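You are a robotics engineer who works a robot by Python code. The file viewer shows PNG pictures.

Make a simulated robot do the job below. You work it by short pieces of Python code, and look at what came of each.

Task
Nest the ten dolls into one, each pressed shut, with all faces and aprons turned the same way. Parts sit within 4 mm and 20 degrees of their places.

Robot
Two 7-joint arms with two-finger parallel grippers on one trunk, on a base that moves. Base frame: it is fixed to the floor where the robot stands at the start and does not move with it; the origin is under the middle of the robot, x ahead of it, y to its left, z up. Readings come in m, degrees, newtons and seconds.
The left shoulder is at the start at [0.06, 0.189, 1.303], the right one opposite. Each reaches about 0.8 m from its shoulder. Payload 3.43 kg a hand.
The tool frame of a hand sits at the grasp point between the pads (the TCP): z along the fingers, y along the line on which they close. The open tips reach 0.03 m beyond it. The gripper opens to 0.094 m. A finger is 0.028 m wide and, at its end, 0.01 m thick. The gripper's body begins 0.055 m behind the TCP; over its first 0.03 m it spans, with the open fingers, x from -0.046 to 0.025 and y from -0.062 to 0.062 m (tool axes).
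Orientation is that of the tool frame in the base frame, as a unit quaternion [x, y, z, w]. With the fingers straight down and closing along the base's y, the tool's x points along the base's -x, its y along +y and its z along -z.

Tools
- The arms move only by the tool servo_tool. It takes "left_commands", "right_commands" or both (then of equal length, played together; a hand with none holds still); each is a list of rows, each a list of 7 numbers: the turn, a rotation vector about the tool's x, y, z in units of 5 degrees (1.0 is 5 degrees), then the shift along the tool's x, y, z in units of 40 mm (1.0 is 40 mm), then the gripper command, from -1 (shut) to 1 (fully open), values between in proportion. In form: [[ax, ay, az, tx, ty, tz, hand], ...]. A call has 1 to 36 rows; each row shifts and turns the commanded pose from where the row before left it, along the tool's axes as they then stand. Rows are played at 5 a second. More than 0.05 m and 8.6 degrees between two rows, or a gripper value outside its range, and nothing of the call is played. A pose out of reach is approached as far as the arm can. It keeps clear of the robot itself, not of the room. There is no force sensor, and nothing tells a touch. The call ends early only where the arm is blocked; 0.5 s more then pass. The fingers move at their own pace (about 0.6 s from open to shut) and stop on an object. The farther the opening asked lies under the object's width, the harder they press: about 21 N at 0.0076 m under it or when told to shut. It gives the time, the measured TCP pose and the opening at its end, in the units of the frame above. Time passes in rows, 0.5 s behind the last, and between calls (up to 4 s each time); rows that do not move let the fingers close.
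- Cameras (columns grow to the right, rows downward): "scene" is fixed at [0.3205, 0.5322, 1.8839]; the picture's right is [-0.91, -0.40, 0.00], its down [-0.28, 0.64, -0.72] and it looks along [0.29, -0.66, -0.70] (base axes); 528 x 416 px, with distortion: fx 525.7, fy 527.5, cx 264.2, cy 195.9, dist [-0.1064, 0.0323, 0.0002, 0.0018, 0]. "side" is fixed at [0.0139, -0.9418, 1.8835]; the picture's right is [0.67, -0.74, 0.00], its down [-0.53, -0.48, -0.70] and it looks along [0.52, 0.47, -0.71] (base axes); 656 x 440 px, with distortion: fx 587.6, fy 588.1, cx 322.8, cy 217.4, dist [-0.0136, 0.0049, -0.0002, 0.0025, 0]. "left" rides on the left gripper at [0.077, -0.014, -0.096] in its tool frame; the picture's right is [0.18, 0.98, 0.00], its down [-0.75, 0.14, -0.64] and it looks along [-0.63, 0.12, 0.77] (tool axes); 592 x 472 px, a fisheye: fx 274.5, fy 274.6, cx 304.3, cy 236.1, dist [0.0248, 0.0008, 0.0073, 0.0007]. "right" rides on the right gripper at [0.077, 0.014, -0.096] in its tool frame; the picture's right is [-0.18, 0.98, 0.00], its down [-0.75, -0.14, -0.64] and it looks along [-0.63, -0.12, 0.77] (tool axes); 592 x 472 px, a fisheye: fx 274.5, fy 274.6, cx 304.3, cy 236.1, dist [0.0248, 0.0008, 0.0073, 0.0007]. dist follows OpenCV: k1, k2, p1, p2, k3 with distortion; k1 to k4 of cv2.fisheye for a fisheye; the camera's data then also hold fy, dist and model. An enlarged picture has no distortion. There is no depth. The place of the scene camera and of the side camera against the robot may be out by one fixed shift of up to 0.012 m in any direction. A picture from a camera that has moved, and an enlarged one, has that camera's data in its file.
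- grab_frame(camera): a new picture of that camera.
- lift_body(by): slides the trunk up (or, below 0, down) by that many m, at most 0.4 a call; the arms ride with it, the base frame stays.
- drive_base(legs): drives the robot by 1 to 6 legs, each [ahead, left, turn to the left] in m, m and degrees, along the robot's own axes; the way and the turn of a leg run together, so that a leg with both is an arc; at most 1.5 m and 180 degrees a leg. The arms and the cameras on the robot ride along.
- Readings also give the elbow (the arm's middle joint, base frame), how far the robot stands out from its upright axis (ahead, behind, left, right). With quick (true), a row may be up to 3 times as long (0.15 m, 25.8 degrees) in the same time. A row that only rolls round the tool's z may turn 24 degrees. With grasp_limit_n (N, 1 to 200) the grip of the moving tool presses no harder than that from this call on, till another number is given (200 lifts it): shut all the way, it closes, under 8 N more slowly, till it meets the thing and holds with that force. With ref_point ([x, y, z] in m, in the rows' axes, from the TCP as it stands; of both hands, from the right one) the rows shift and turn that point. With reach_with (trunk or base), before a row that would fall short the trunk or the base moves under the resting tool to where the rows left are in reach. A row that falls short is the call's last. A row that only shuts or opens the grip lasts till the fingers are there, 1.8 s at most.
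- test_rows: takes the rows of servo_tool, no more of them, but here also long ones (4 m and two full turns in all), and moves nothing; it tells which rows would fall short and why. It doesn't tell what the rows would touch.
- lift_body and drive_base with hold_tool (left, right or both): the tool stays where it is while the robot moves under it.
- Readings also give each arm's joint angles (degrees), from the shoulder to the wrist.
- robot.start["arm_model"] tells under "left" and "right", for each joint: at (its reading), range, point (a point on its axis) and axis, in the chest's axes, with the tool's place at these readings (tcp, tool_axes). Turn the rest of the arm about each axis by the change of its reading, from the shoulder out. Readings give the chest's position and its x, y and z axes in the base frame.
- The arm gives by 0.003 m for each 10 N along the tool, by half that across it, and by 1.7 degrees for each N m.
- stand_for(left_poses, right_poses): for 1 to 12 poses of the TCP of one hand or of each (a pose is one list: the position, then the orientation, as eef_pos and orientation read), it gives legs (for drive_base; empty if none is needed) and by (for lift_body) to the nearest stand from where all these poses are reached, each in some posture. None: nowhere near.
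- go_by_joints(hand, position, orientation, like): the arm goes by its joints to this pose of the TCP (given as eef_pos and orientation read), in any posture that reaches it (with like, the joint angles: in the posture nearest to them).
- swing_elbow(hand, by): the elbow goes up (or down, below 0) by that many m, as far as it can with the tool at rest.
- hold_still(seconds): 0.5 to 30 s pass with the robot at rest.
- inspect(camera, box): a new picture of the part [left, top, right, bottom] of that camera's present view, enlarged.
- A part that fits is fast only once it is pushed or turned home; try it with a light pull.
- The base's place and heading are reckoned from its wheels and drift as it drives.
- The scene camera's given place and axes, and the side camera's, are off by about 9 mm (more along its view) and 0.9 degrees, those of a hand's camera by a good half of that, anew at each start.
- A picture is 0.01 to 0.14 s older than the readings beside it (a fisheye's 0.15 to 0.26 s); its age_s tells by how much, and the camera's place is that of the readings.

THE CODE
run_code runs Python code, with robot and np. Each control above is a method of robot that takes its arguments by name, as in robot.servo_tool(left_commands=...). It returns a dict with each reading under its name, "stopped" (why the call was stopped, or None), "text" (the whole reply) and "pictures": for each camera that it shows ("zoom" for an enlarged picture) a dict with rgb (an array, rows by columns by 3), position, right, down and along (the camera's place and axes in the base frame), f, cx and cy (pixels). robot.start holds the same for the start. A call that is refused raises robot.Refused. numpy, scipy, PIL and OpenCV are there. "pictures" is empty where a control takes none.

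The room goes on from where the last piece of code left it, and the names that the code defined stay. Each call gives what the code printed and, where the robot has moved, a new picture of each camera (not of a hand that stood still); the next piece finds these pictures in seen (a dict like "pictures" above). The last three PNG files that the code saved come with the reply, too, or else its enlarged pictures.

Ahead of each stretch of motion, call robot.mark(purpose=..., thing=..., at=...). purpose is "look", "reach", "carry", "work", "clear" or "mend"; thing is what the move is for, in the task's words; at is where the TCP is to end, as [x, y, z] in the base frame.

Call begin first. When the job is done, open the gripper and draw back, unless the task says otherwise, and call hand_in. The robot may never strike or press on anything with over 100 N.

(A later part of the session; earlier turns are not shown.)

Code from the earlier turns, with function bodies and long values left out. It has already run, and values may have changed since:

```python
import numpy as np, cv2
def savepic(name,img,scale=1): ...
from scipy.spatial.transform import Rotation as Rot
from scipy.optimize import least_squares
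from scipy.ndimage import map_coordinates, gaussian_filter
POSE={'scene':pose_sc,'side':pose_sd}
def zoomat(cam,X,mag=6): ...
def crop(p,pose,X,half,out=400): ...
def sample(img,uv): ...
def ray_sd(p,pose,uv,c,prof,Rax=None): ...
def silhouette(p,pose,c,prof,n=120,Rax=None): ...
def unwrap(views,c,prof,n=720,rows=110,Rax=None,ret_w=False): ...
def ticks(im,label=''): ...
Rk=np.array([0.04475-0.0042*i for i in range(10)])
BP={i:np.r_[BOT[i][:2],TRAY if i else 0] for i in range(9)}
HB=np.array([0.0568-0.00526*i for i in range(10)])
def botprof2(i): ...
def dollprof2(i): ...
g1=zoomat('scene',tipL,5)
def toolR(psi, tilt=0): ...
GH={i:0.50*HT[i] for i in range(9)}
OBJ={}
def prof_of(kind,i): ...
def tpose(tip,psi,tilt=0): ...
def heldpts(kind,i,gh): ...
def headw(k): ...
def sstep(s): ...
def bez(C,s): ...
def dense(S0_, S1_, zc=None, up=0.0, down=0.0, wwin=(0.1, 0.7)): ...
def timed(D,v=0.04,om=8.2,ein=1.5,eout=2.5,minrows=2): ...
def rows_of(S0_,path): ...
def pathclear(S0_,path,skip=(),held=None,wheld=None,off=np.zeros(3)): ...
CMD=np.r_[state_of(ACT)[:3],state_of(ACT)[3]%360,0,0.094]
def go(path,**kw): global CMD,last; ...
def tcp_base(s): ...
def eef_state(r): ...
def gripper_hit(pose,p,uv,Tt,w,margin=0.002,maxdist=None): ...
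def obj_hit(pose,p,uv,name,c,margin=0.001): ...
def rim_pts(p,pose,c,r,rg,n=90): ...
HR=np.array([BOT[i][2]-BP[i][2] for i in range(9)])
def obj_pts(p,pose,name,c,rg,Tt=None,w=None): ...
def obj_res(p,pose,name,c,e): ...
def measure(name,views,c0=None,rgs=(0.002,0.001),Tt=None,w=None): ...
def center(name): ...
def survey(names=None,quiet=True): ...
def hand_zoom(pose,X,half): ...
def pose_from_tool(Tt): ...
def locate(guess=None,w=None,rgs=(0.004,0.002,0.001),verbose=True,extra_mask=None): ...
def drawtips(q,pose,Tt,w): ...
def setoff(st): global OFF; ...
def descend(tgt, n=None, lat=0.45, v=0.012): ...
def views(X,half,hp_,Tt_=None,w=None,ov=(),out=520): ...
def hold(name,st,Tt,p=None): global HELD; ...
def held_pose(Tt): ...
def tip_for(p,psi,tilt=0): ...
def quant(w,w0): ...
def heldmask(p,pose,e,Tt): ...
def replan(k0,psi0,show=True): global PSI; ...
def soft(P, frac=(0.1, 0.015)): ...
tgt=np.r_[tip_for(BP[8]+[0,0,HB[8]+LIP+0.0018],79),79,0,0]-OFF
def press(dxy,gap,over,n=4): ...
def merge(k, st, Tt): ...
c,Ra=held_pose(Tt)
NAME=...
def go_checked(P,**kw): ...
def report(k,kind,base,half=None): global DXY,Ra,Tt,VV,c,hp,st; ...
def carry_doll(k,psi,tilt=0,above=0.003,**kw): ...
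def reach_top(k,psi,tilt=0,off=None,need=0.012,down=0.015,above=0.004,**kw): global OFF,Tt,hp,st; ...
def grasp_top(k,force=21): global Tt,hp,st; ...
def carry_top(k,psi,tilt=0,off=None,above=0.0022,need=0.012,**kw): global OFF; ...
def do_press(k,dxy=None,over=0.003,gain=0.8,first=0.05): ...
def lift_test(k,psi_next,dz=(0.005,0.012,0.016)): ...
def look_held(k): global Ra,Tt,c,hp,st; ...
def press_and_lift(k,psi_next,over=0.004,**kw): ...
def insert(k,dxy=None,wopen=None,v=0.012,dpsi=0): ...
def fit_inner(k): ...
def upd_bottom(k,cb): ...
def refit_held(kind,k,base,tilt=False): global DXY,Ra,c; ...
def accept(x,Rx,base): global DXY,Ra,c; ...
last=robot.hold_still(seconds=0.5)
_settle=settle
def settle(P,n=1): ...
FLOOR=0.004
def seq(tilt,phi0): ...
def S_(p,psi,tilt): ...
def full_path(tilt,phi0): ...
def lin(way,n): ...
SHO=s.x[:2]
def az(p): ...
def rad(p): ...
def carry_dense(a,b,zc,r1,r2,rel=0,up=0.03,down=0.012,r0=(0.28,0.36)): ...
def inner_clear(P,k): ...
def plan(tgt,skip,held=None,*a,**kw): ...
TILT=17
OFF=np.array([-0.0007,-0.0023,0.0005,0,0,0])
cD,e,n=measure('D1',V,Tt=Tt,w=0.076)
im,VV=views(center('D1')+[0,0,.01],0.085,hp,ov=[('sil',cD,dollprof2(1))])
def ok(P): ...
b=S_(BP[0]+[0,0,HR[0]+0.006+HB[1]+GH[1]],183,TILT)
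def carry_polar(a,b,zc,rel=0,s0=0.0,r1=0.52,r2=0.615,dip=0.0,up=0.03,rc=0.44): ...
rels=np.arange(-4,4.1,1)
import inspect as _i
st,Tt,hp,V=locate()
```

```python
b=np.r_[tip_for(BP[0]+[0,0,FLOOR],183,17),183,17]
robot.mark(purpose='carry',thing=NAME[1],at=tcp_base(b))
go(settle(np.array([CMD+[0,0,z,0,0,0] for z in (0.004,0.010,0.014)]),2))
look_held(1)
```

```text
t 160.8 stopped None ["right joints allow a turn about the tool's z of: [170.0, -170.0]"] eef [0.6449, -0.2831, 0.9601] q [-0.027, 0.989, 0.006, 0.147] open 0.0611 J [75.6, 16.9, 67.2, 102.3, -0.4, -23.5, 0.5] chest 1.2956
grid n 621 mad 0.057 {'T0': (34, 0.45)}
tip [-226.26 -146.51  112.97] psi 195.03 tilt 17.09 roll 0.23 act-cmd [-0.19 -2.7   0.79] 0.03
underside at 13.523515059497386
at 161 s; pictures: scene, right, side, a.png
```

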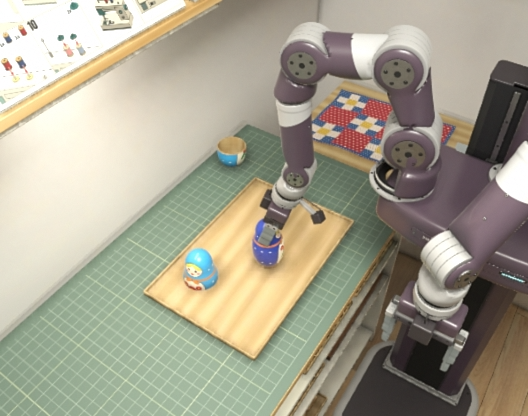

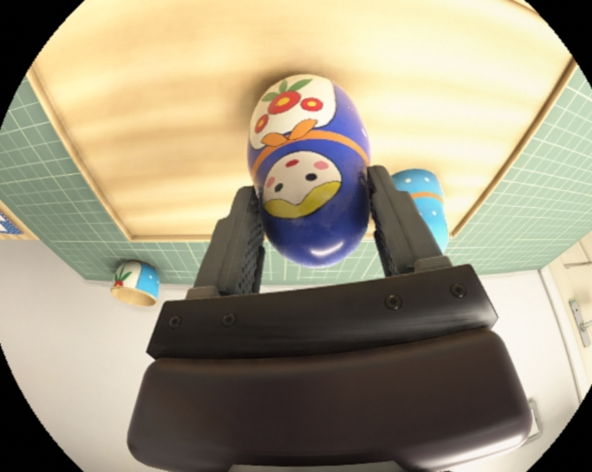

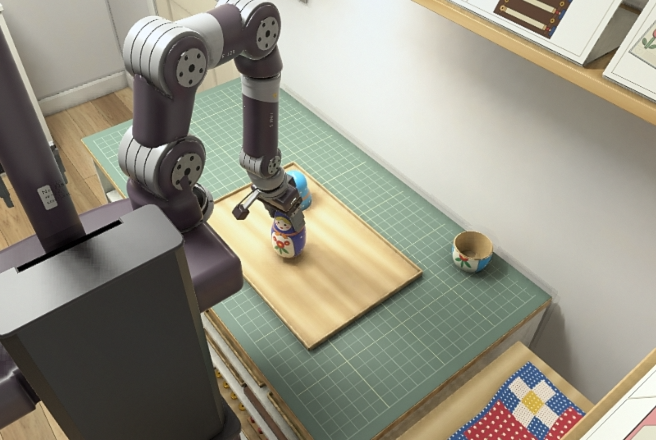

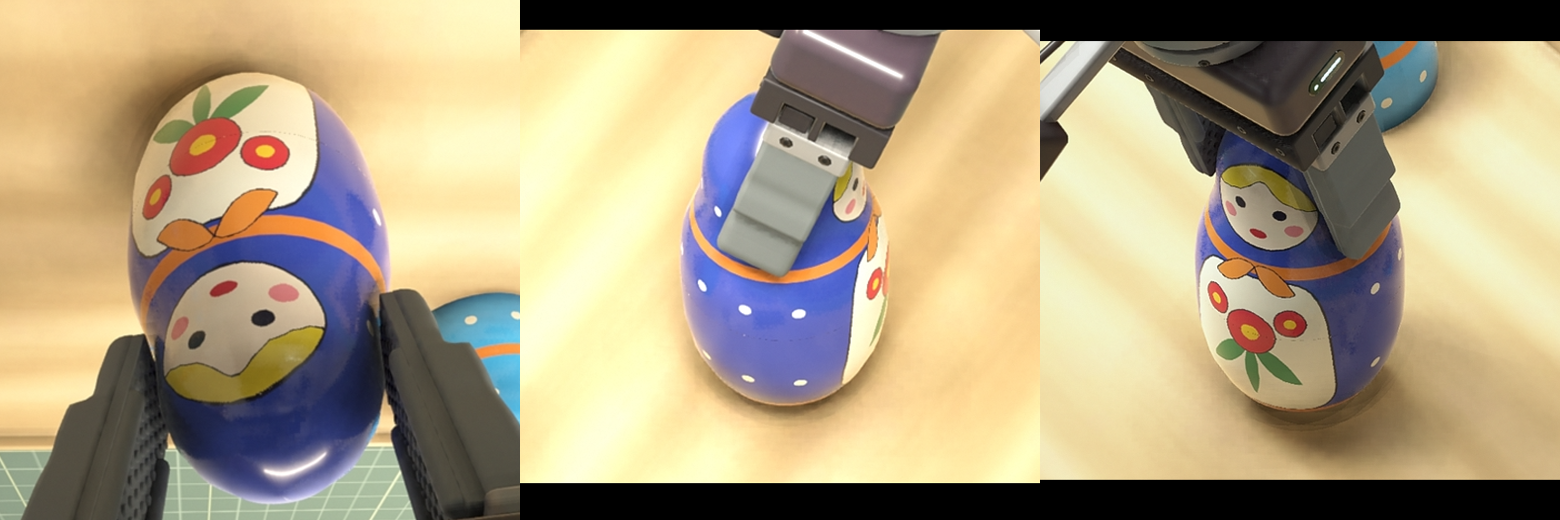

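```python
report(1,'doll',cD)
x,Rx=refit_held('doll',1,cD,tilt=True)
setoff(st)
print(OFF)
for zc in (0.19,0.21,0.24):
    s=''
    for rel in (-4,-3,-2,-1.5,-1,0,1,2):
        b=np.r_[tip_for(BP[0]+[0,0,HR[0]+0.006],183,17),183,17,0]-OFF
        P=timed(carry_polar(CMD,b,zc,rel,s0=None),v=0.04)
        s+=ok(P)
    print(zc,len(P),s)
```

```text
grid n 621 mad 0.059 {'T0': (36, 0.5)}
tip [-226.26 -146.51  112.97] psi 195.03 tilt 17.09 roll 0.23 act-cmd [-0.19 -2.7   0.79] 0.03
held minus target [ 0.47 -0.08 13.53]
refit shift (tool) [ 0.53 -2.05 -0.56] tilt [-0.9 -0. ] [19, 29, 5] mad 0.08 minus target [ 0.36 -2.23 13.9 ]
[-0.0001903  -0.0026982   0.00078883  0.          0.          0.        ]
0.19 15 .++++++.
0.21 15 +++++++.
0.24 16 +++++++.
at 161 s; pictures: scene, side, a.png, b.png
```

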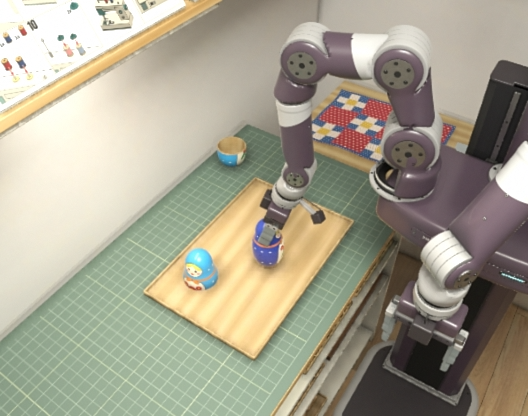

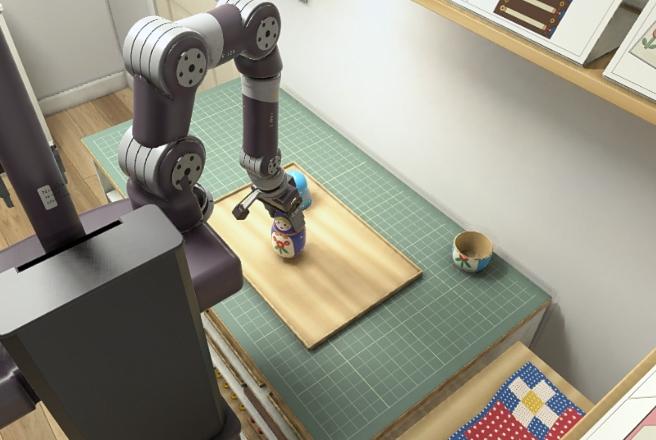

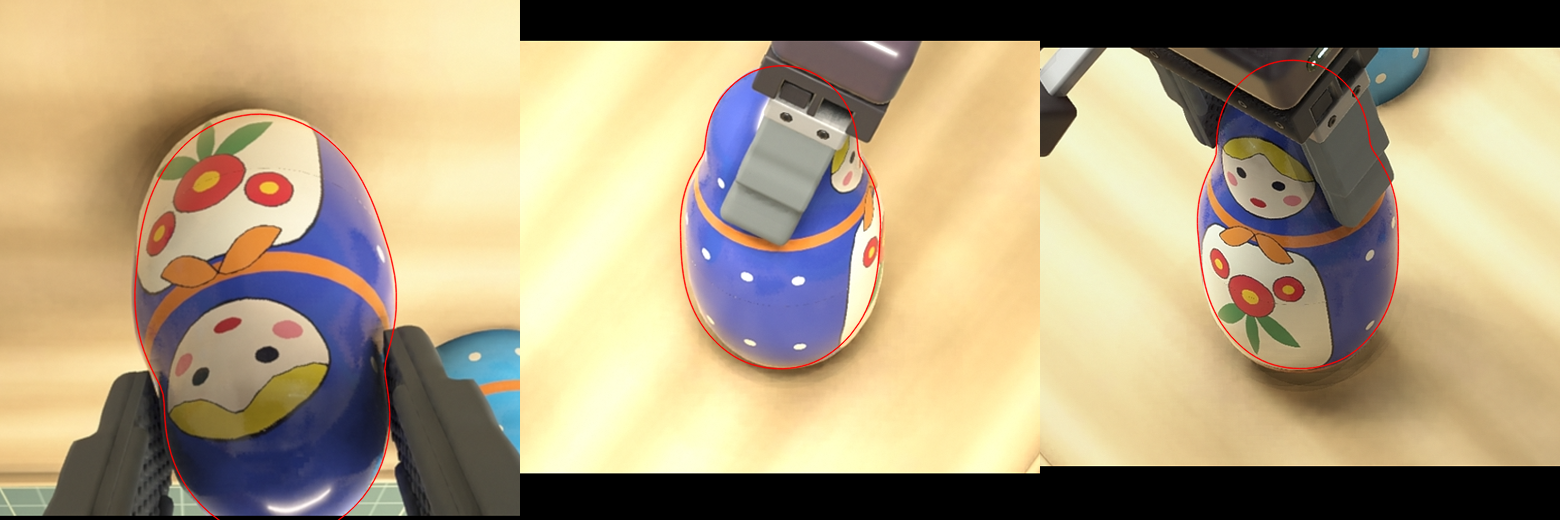

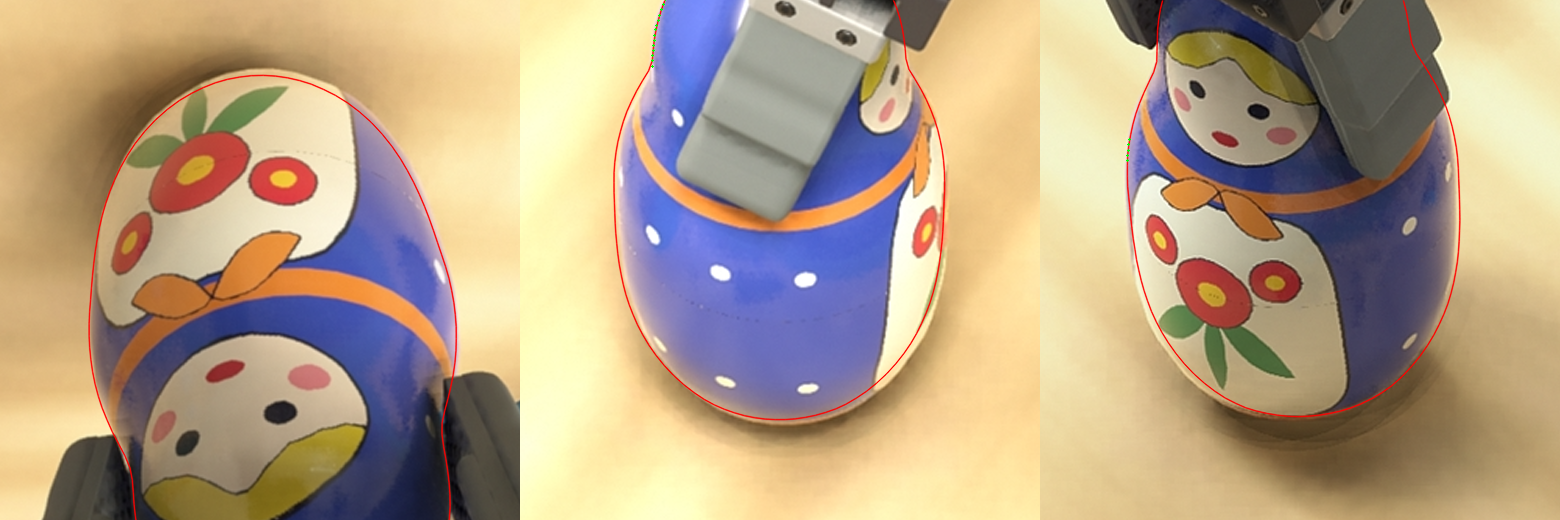

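```python
def edge_gen(p,pose,c,prof,rng,Rax=None,n=200,thr=0.03):
    L=p.get('_L')
    if L is None:L=p['_L']=np.log(p['rgb'].astype(float)+25)
    uv,nr=silhouette(p,pose,c,prof,n,Rax);sc_=p['f']/((c-pose[1])@pose[0].T)[2]
    ts=np.arange(-rng*sc_-2,rng*sc_+2,0.2);Q=uv[:,None]+ts[None,:,None]*nr[:,None];v=sample(L,Q)
    v=np.concatenate([v.mean(-1,keepdims=True)*0.6,(v-v.mean(-1,keepdims=True))*1.5],-1)
    g=np.linalg.norm(np.gradient(gaussian_filter(v,(0.7,3,0)),axis=1),axis=-1)*5;out=[];H,W=L.shape[:2]
    for i in range(len(uv)):
        j=g[i].argmax();q=Q[i,j]
        if 2<j<len(ts)-3 and g[i,j]>thr and 2<q[0]<W-3 and 2<q[1]<H-3:out.append(q)
    return np.array(out).reshape(-1,2)
def refit2(kind,k,base,tilt=True,rgs=(0.003,0.0015,0.0008),x0=None):
    pr=prof_of(kind,k);x=np.r_[c,0,0] if x0 is None else x0;w=last['right_opening'];R0=Ra.copy()
    RX=lambda y:Rot.from_rotvec([y[3]*20,y[4]*20,0]).as_matrix()@R0
    for rg in rgs:
        E=[]
        for p,q in VV:
            e_=edge_gen(p,q,x[:3],pr,rg,RX(x),n=240)
            if len(e_):e_=e_[~gripper_hit(q,p,e_,Tt,w,0.001,maxdist=np.linalg.norm(q[1]-x[:3])+0.03)]
            E.append(e_)
        f=lambda y:np.r_[np.concatenate([ray_sd(p,q,e_,y[:3],pr,RX(y))[0]*1000 for (p,q),e_ in zip(VV,E) if len(e_)]),y[3:]*(100 if tilt else 1e5),(y[:3]-c)*100]
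        s=least_squares(f,x,loss='cauchy',f_scale=max(0.2,rg*200),x_scale=0.001);x=s.x
    Rx=RX(x)
    print('refit2 shift (tool)',(Tt[0].T@(x[:3]-c)*1000).round(2),'axis',np.degrees(Rx[:2,2]).round(2),[len(e_) for e_ in E],'mad',np.median(abs(s.fun)).round(2),'minus target',((x[:3]-base)*1000).round(2))
    ims=[]
    for (p,q),e_ in zip(VV,E):
        g=crop(p,q,x[:3]+[0,0,Rk[k]*.9],Rk[k]*1.8,520);uv,_=silhouette(g,q,x[:3],pr,Rax=Rx);cv2.polylines(g['rgb'],[np.round(uv*16).astype(np.int32)],True,(255,0,0),1,cv2.LINE_AA,4)
        for a_ in e_:cv2.circle(g['rgb'],tuple(np.round((a_-[p['cx'],p['cy']])/p['f']*g['f']+[g['cx'],g['cy']]).astype(int).tolist()),1,(0,255,0),-1)
        ims.append(g['rgb'])
    savepic('b',np.hstack(ims));return x[:3],Rx
x,Rx=refit2('doll',1,cD)
```

```text
refit2 shift (tool) [ 2.49 -1.02 -0.84] axis [1.29 0.57] [153, 188, 153] mad 0.21 minus target [-1.8  -1.75 13.6 ]
at 161 s; pictures: b.png
```

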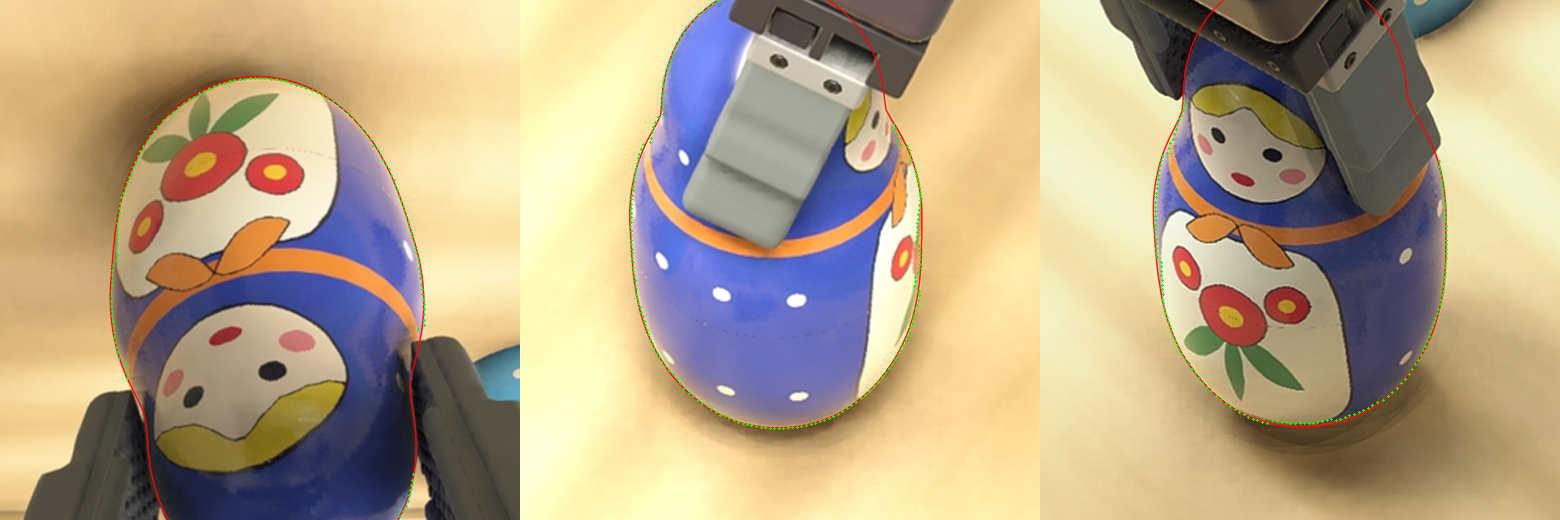

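```python
accept(x,Rx,cD)
sv=survey(['B0','T0'])
TL=18.2
b=np.r_[tip_for(BP[0]+[0,0,HR[0]+0.007],183,TL),183,TL,0]-OFF
res={}
for zc in (0.19,0.21,0.23):
    s=''
    for rel in (-4,-3,-2,-1.5,-1,0,1,2):
        P=timed(carry_polar(CMD,b,zc,rel,s0=None,up=0.015),v=0.035)
        s+=ok(P)
    print(zc,len(P),s)
P=timed(carry_polar(CMD,b,0.21,-1.5,s0=None,up=0.015),v=0.035)
print((P*[1000,1000,1000,1,1,1000]).round(1))
hp_=heldpts('doll',1,HB[1]+GH[1])
print(pathclear(CMD,P,('D1',),hp_,last['right_opening'],OFF[:3]))
```

```text
B0 d=-0.1,-0.2 e=0.13 n=[71, 77]; T0 d=0.1,0.2 e=0.19 n=[57, 27]
0.19 16 ..+++++.
0.21 17 +++++++.
0.23 18 +++++++.
[[-226.1 -143.8  123.7  195.    17.     0. ]
 [-224.7 -145.   155.2  195.    17.     0. ]
 [-209.3 -158.5  181.7  194.6   17.1    0. ]
 [-184.9 -179.9  193.1  190.1   17.2    0. ]
 [-161.2 -200.6  198.6  182.    17.3    0. ]
 [-135.4 -223.2  202.2  177.6   17.4    0. ]
 [-109.5 -245.9  204.4  174.4   17.5    0. ]
 [ -83.6 -268.6  205.7  171.5   17.6    0. ]
 [ -57.6 -291.3  206.4  169.    17.7    0. ]
 [ -31.6 -314.   206.6  166.8   17.8    0. ]
 [  -5.7 -336.8  206.2  164.9   17.8    0. ]
 [  20.3 -359.5  205.   165.    17.9    0. ]
 [  44.8 -380.9  203.   172.2   18.     0. ]
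 [  67.2 -400.6  199.4  180.2   18.1    0. ]
 [  89.7 -420.2  187.5  183.    18.2    0. ]
 [  92.2 -422.4  167.4  183.    18.2    0. ]
 [  92.2 -422.4  160.5  183.    18.2    0. ]]
{'B0': (7.7, 17.0)}
at 161 s; pictures: scene, side, 1354_zoom.png, 1355_zoom.png, 1356_zoom.png
```

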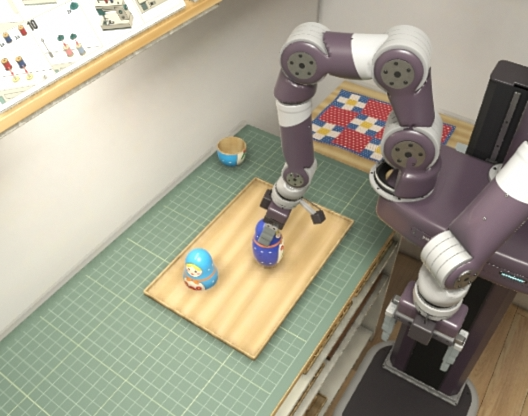

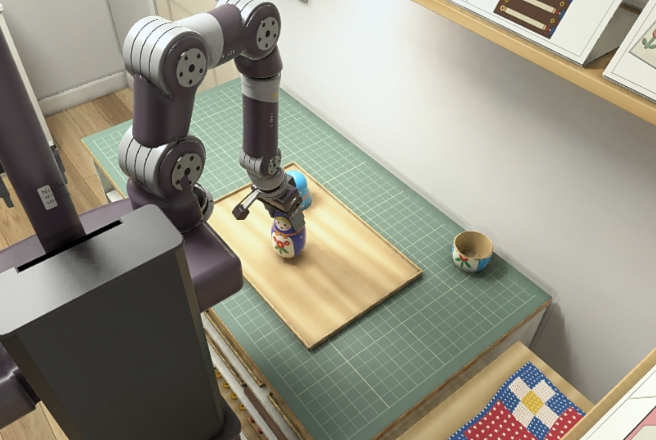

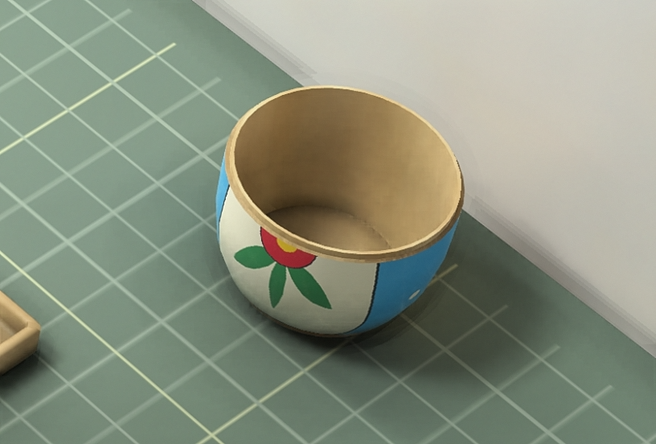

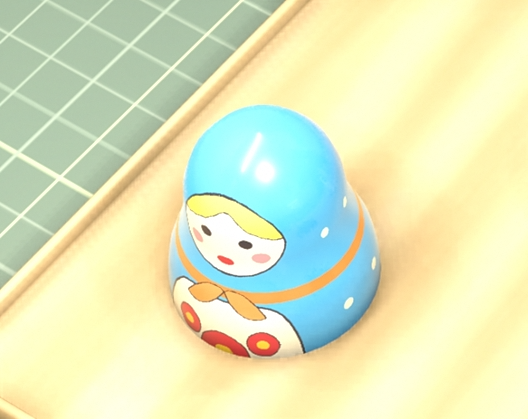

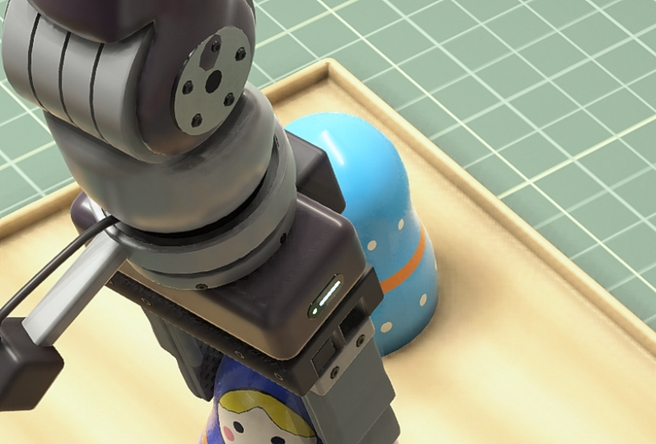

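```python
P=settle(P,3)
robot.mark(purpose='carry',thing=NAME[1],at=tcp_base(np.r_[tip_for(BP[0]+[0,0,FLOOR],183,TL),183,TL]))
go_checked(P)
print(eef_state(last))
report(1,'doll',BP[0]+[0,0,FLOOR])
x,Rx=refit2('doll',1,BP[0]+[0,0,FLOOR])
```

```text
t 166.4 stopped None ["right joints allow a turn about the tool's z of: [200.0, -140.0]"] eef [0.898, -0.6179, 1.009] q [0.076, 0.985, -0.013, 0.155] open 0.0604 J [112.7, 68.6, 23.5, 29.5, 11.2, 42.5, -32.2] chest 1.2994
[ 9.15902681e-02 -4.22698251e-01  1.62668362e-01 -1.76930721e+02
  1.78946230e+01]
grid n 581 mad 0.030 {'B0': (33, 0.09)}
tip [  91.56 -427.22  161.78] psi 183.04 tilt 18.16 roll 0.02 act-cmd [-0.61 -4.79  1.27] 0.04
held minus target [-0.49 -2.06 63.49]
refit2 shift (tool) [2.72 4.33 1.34] axis [ 1.44 -1.96] [122, 85, 79] mad 0.74 minus target [-2.88  2.15 61.37]
at 166 s; pictures: scene, right, side, a.png, b.png
```

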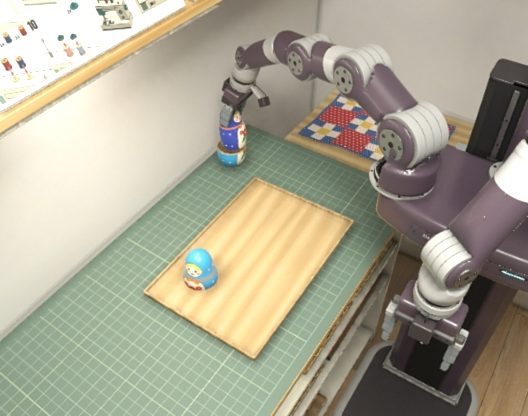

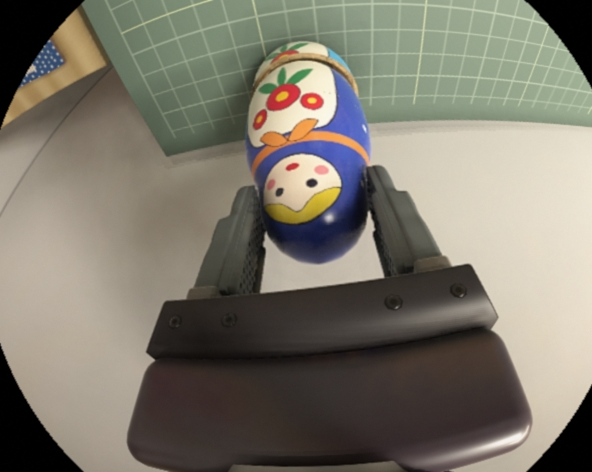

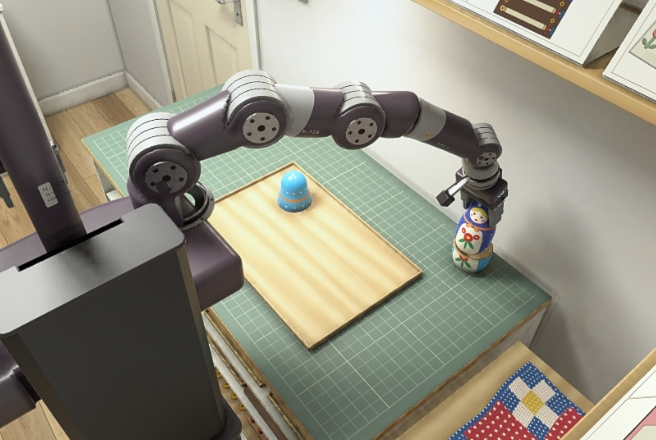

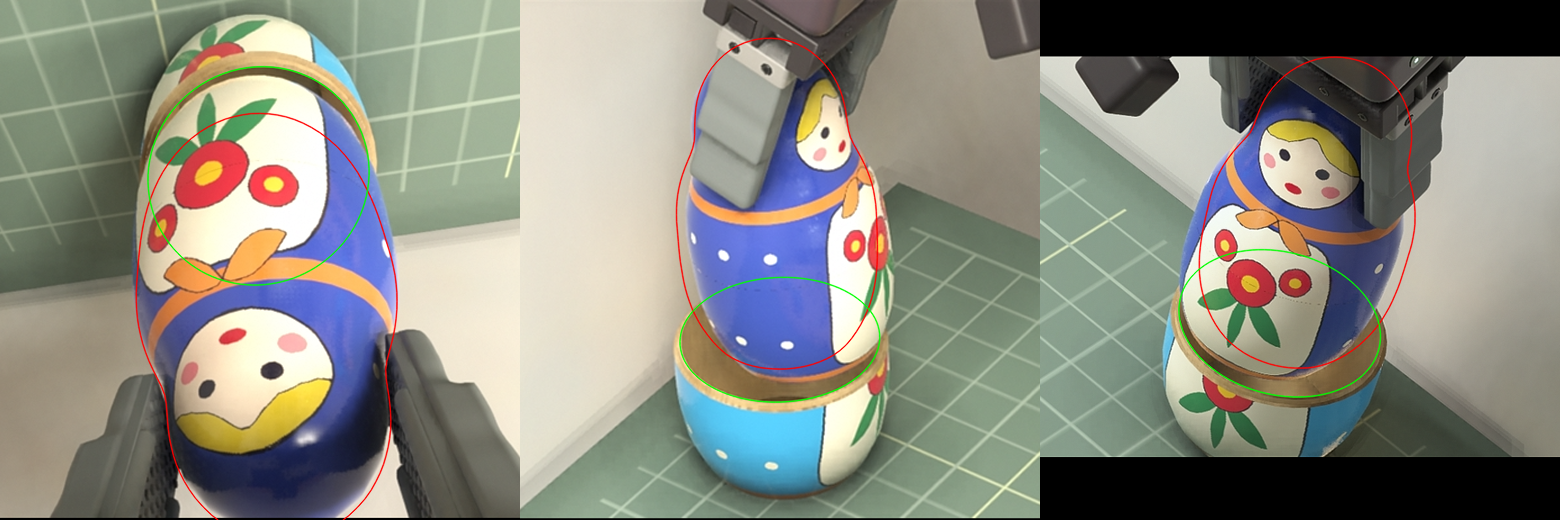

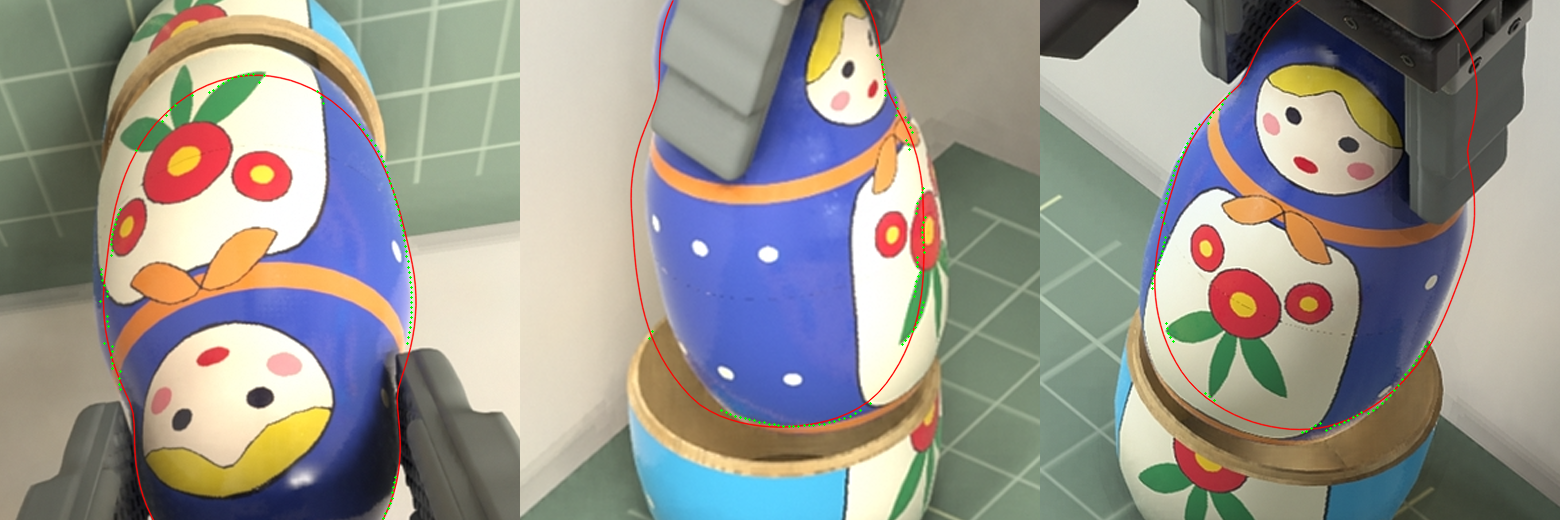

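```python
c_nom,Ra_nom=c.copy(),Ra.copy()
piv=c+Ra[:,2]*0.097
best=None
for ang in (5,7,9):
    Rr=Rot.from_rotvec([0,np.radians(ang),0]).as_matrix()
    c=piv+Rr@(c_nom-piv)+[0,0,-0.002];Ra=Rr@Ra_nom
    x,Rx=refit2('doll',1,BP[0]+[0,0,FLOOR],rgs=(0.003,0.002,0.0015,0.0008))
c,Ra=c_nom,Ra_nom
print(last['text'])
```

```text
refit2 shift (tool) [ 4.21  1.8  -2.82] axis [ 9.07 -0.83] [159, 158, 145] mad 0.48 minus target [-13.91  -0.52  63.27]
refit2 shift (tool) [ 1.16  1.67 -1.45] axis [ 9.16 -0.9 ] [157, 158, 144] mad 0.46 minus target [-13.95  -0.47  63.29]
refit2 shift (tool) [-1.88  1.49  0.05] axis [ 9.12 -0.87] [157, 158, 144] mad 0.46 minus target [-13.94  -0.47  63.3 ]
time: 166.4
left_eef_pos: [0.2719, 0.0139, 1.1367]
left_orientation: [-0.635, 0.772, 0.0, -0.001]
left_opening: 0.0939
left_joint angles: [-36.7, 26.1, 8.5, 113.9, 0.1, 31.6, 36.6]
left_elbow: [0.1419, -0.1018, 1.5558]
right_eef_pos: [0.898, -0.6179, 1.009]
right_orientation: [0.076, 0.985, -0.013, 0.155]
right_opening: 0.0604
right_joint angles: [112.7, 68.6, 23.5, 29.5, 11.2, 42.5, -32.2]
right_elbow: [0.6259, -0.4709, 1.3174]
right joints allow a turn about the tool's z of: [200.0, -140.0]
trunk travel left (down, up): [-0.875, 0.115]
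robot x, y, heading: [0.1749, -0.3215, 78.8]
stands out: [0.403, 0.262, 0.277, 0.792]
chest position: [0.1801, -0.3221, 1.2994]
chest axes: [[0.1939, 0.981, 0.0004], [-0.981, 0.1939, 0.0026], [0.0024, -0.0008, 1.0]]
at 166 s; pictures: b.png
```

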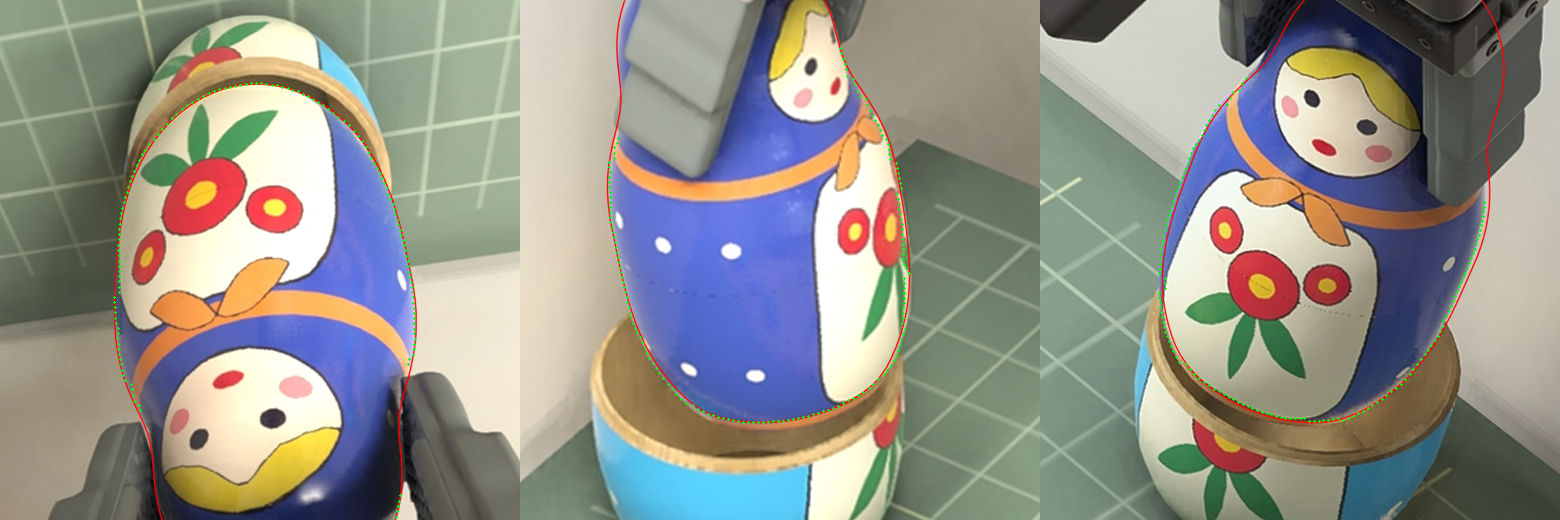

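```python
accept(x,Rx,BP[0]+[0,0,FLOOR]);setoff(st)
V2=VV
a=ticks(unwrap(V2,c,dollprof2(1),rows=260,Rax=Ra),'D1')
bb=ticks(unwrap([(zoomat(c_,BP[0]+[0,0,0.03]),POSE[c_]) for c_ in POSE],BP[0],botprof2(0),rows=110),'B0')
savepic('c',np.vstack([a,bb]),2)
print('Ra x az',np.degrees(np.arctan2(Ra[1,0],Ra[0,0])))
for tl in (25,26,27,28):
    R_=toolR(183,tl)@HELD['Rrel'];print(tl,np.degrees(R_[:2,2]).round(2),np.degrees(np.arctan2(R_[1,0],R_[0,0])).round(1))
h,r=dollprof2(1);print([(round(z*1000),round(float(np.interp(z,h,r))*1000,1)) for z in np.arange(0,0.136,0.005)])
print('tip in doll frame',(Ra.T@(st[:3]-c)*1000).round(1))
```

```text
Ra x az -11.94331788574904
25 [ 2.32 -1.22] -11.8
26 [ 1.33 -1.27] -11.8
27 [ 0.33 -1.32] -11.8
28 [-0.67 -1.37] -11.8
[(0, 30.8), (5, 33.6), (10, 35.8), (15, 37.5), (20, 38.7), (25, 39.6), (30, 40.1), (35, 40.4), (40, 40.5), (45, 40.6), (50, 40.6), (55, 40.6), (60, 40.3), (65, 39.7), (70, 38.5), (75, 36.8), (80, 34.8), (85, 32.9), (90, 31.5), (95, 30.7), (100, 30.3), (105, 29.9), (110, 29.1), (115, 27.6), (120, 25.2), (125, 21.8), (130, 16.5), (135, 5.6)]
tip in doll frame [-1.7  0.4 95.5]
at 166 s; pictures: c.png
```

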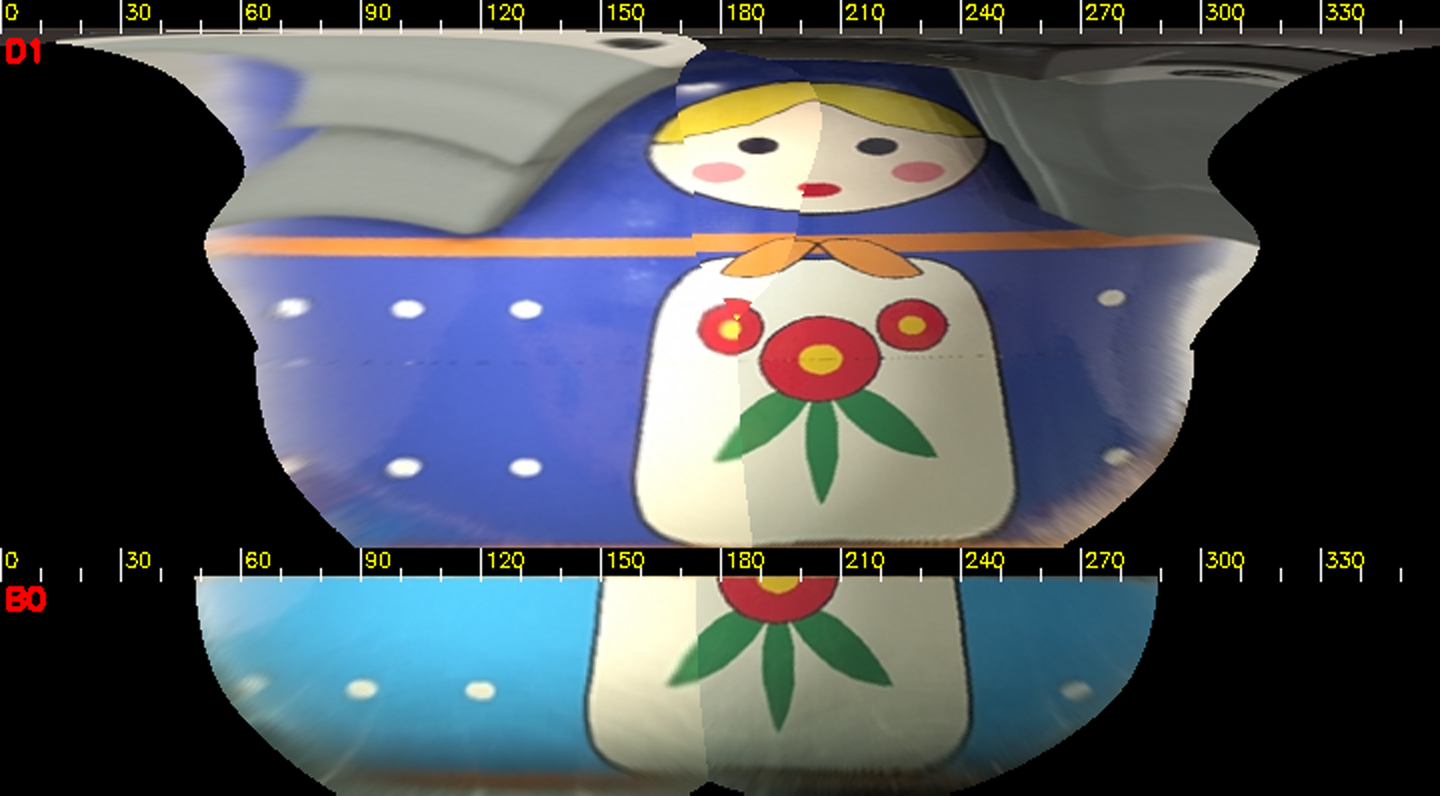

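```python
p0=last['pictures']['right'];r1=robot.grab_frame(camera='right');p1=r1['pictures']['right']
print(p0.get('age_s'),p1.get('age_s'),r1.get('time'),[k for k in p1 if k!='rgb'])
g0=cv2.cvtColor(p0['rgb'],cv2.COLOR_RGB2GRAY).astype(np.float32);g1=cv2.cvtColor(p1['rgb'],cv2.COLOR_RGB2GRAY).astype(np.float32)
for nm,bx in (('apron',(258,70,335,135)),('face',(265,155,345,220)),('mat',(380,10,500,100))):
    M=np.eye(2,3,dtype=np.float32);cc,M=cv2.findTransformECC(g0[bx[1]:bx[3],bx[0]:bx[2]],g1[bx[1]:bx[3],bx[0]:bx[2]],M,cv2.MOTION_TRANSLATION);print(nm,round(cc,4),M[:,2].round(3))
TL=27.3
tgt=np.r_[tip_for(BP[0]+[0,0,HR[0]-0.008],183.5,TL),183.5,TL,0]-OFF
print((CMD*[1000,1000,1000,1,1,1]).round(1),(tgt*[1000,1000,1000,1,1,1]).round(1))
P=descend(tgt,5,lat=0.7)
print((P*[1000,1000,1000,1,1,1]).round(1));print(ok(P))
for s in P:
    T_=tpose(s[:3]+OFF[:3],s[3],s[4]);cc,RR=held_pose(T_);print(((cc-BP[0])*1000).round(1),np.degrees(RR[:2,2]).round(1))
```

```text
Traceback (most recent call last):
  File "code99", line 2, in <module>
    p0=last['pictures']['right'];r1=robot.grab_frame(camera='right');p1=r1['pictures']['right']
       ~~~~~~~~~~~~~~~~^^^^^^^^^
KeyError: 'right'
at 166 s; pictures: none, as the robot has not moved
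```

```python
print(list(last['pictures']),list(seen))
r1=robot.grab_frame(camera='right');p1=r1['pictures']['right']
if 'right' in seen:
    p0=seen['right']
    print(p0.get('age_s'),p1.get('age_s'),r1.get('time'),[k for k in p1 if k!='rgb'])
    g0=cv2.cvtColor(p0['rgb'],cv2.COLOR_RGB2GRAY).astype(np.float32);g1=cv2.cvtColor(p1['rgb'],cv2.COLOR_RGB2GRAY).astype(np.float32)
    for nm,bx in (('apron',(258,70,335,135)),('face',(265,155,345,220)),('mat',(380,10,500,100))):
        M=np.eye(2,3,dtype=np.float32);cc,M=cv2.findTransformECC(g0[bx[1]:bx[3],bx[0]:bx[2]],g1[bx[1]:bx[3],bx[0]:bx[2]],M,cv2.MOTION_TRANSLATION);print(nm,round(cc,4),M[:,2].round(3))
TL=27.3
tgt=np.r_[tip_for(BP[0]+[0,0,HR[0]-0.008],183.5,TL),183.5,TL,0]-OFF
print((CMD*[1000,1000,1000,1,1,1]).round(1),(tgt*[1000,1000,1000,1,1,1]).round(1))
P=descend(tgt,5,lat=0.7)
print((P*[1000,1000,1000,1,1,1]).round(1));print(ok(P))
for s in P:
    T_=tpose(s[:3]+OFF[:3],s[3],s[4]);cc,RR=held_pose(T_);print(((cc-BP[0])*1000).round(1),np.degrees(RR[:2,2]).round(1))
```

```text
[] ['scene', 'right', 'left', 'side']
0.205 0.205 None ['position', 'right', 'down', 'along', 'f', 'cx', 'cy', 'fy', 'dist', 'model', 'age_s']
apron 0.9997 [-0.012  0.   ]
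face 0.9999 [-0.004  0.006]
mat 0.9989 [-0.008  0.011]
[  92.2 -422.4  160.5  183.    18.2    0. ] [  90.9 -422.7  146.2  183.5   27.3    0. ]
[[  91.9 -422.5  157.9  183.1   20.     0. ]
 [  91.4 -422.6  154.2  183.3   23.7    0. ]
 [  91.  -422.7  150.4  183.5   26.8    0. ]
 [  90.9 -422.7  147.4  183.5   27.3    0. ]
 [  90.9 -422.7  146.2  183.5   27.3    0. ]]
+
[-11.1  -0.4  64.3] [ 7.3 -0.9]
[-5.5 -0.2 60.1] [ 3.6 -1.1]
[-0.8 -0.  56.2] [ 0.5 -1.3]
[ 0.   0.  53.2] [ 0.  -1.3]
[ 0.  0. 52.] [ 0.  -1.3]
at 166 s; pictures: scene, side
```

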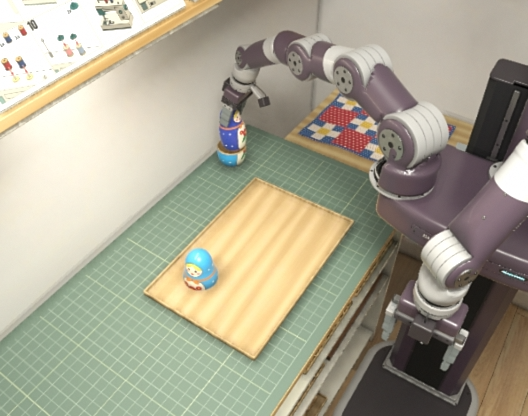

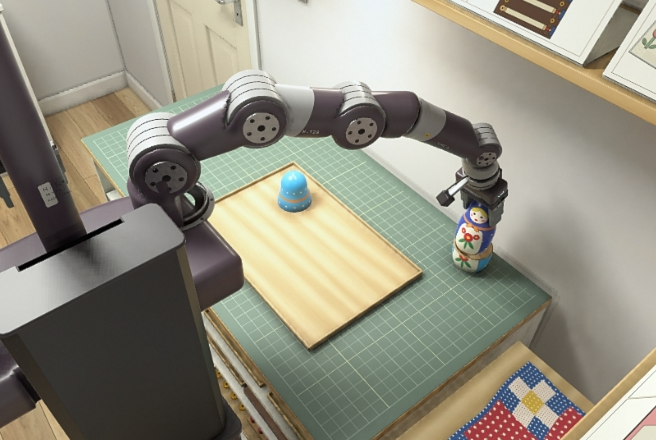

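```python
robot.mark(purpose='carry',thing=NAME[1],at=tcp_base(np.r_[tip_for(BP[0]+[0,0,FLOOR],183.5,TL),183.5,TL]))
go_checked(_settle(P,3))
print(eef_state(last))
report(1,'doll',BP[0]+[0,0,FLOOR])
x,Rx=refit2('doll',1,BP[0]+[0,0,FLOOR],rgs=(0.004,0.003,0.002,0.0015,0.0008))
```

```text
t 168.1 stopped None ["right joints allow a turn about the tool's z of: [230.0, -130.0]"] eef [0.8927, -0.618, 0.9936] q [0.072, 0.969, -0.018, 0.234] open 0.0601 J [114.3, 61.0, 36.3, 32.2, 25.9, 28.3, -47.7] chest 1.2994
[ 9.08880952e-02 -4.23545615e-01  1.49124368e-01 -1.76603511e+02
  2.71575163e+01]
grid n 660 mad 0.040 {'B0': (21, 0.69)}
tip [  90.17 -425.63  147.19] psi 183.50 tilt 27.26 roll -0.06 act-cmd [-0.78 -2.88  1.01] 0.0
held minus target [-0.23  1.8  47.74]
refit2 shift (tool) [ 9.68 -0.73 -1.77] axis [ 5.71 -0.28] [144, 162, 147] mad 0.23 minus target [-9.58  0.5  44.88]
at 168 s; pictures: scene, right, side, a.png, b.png
```

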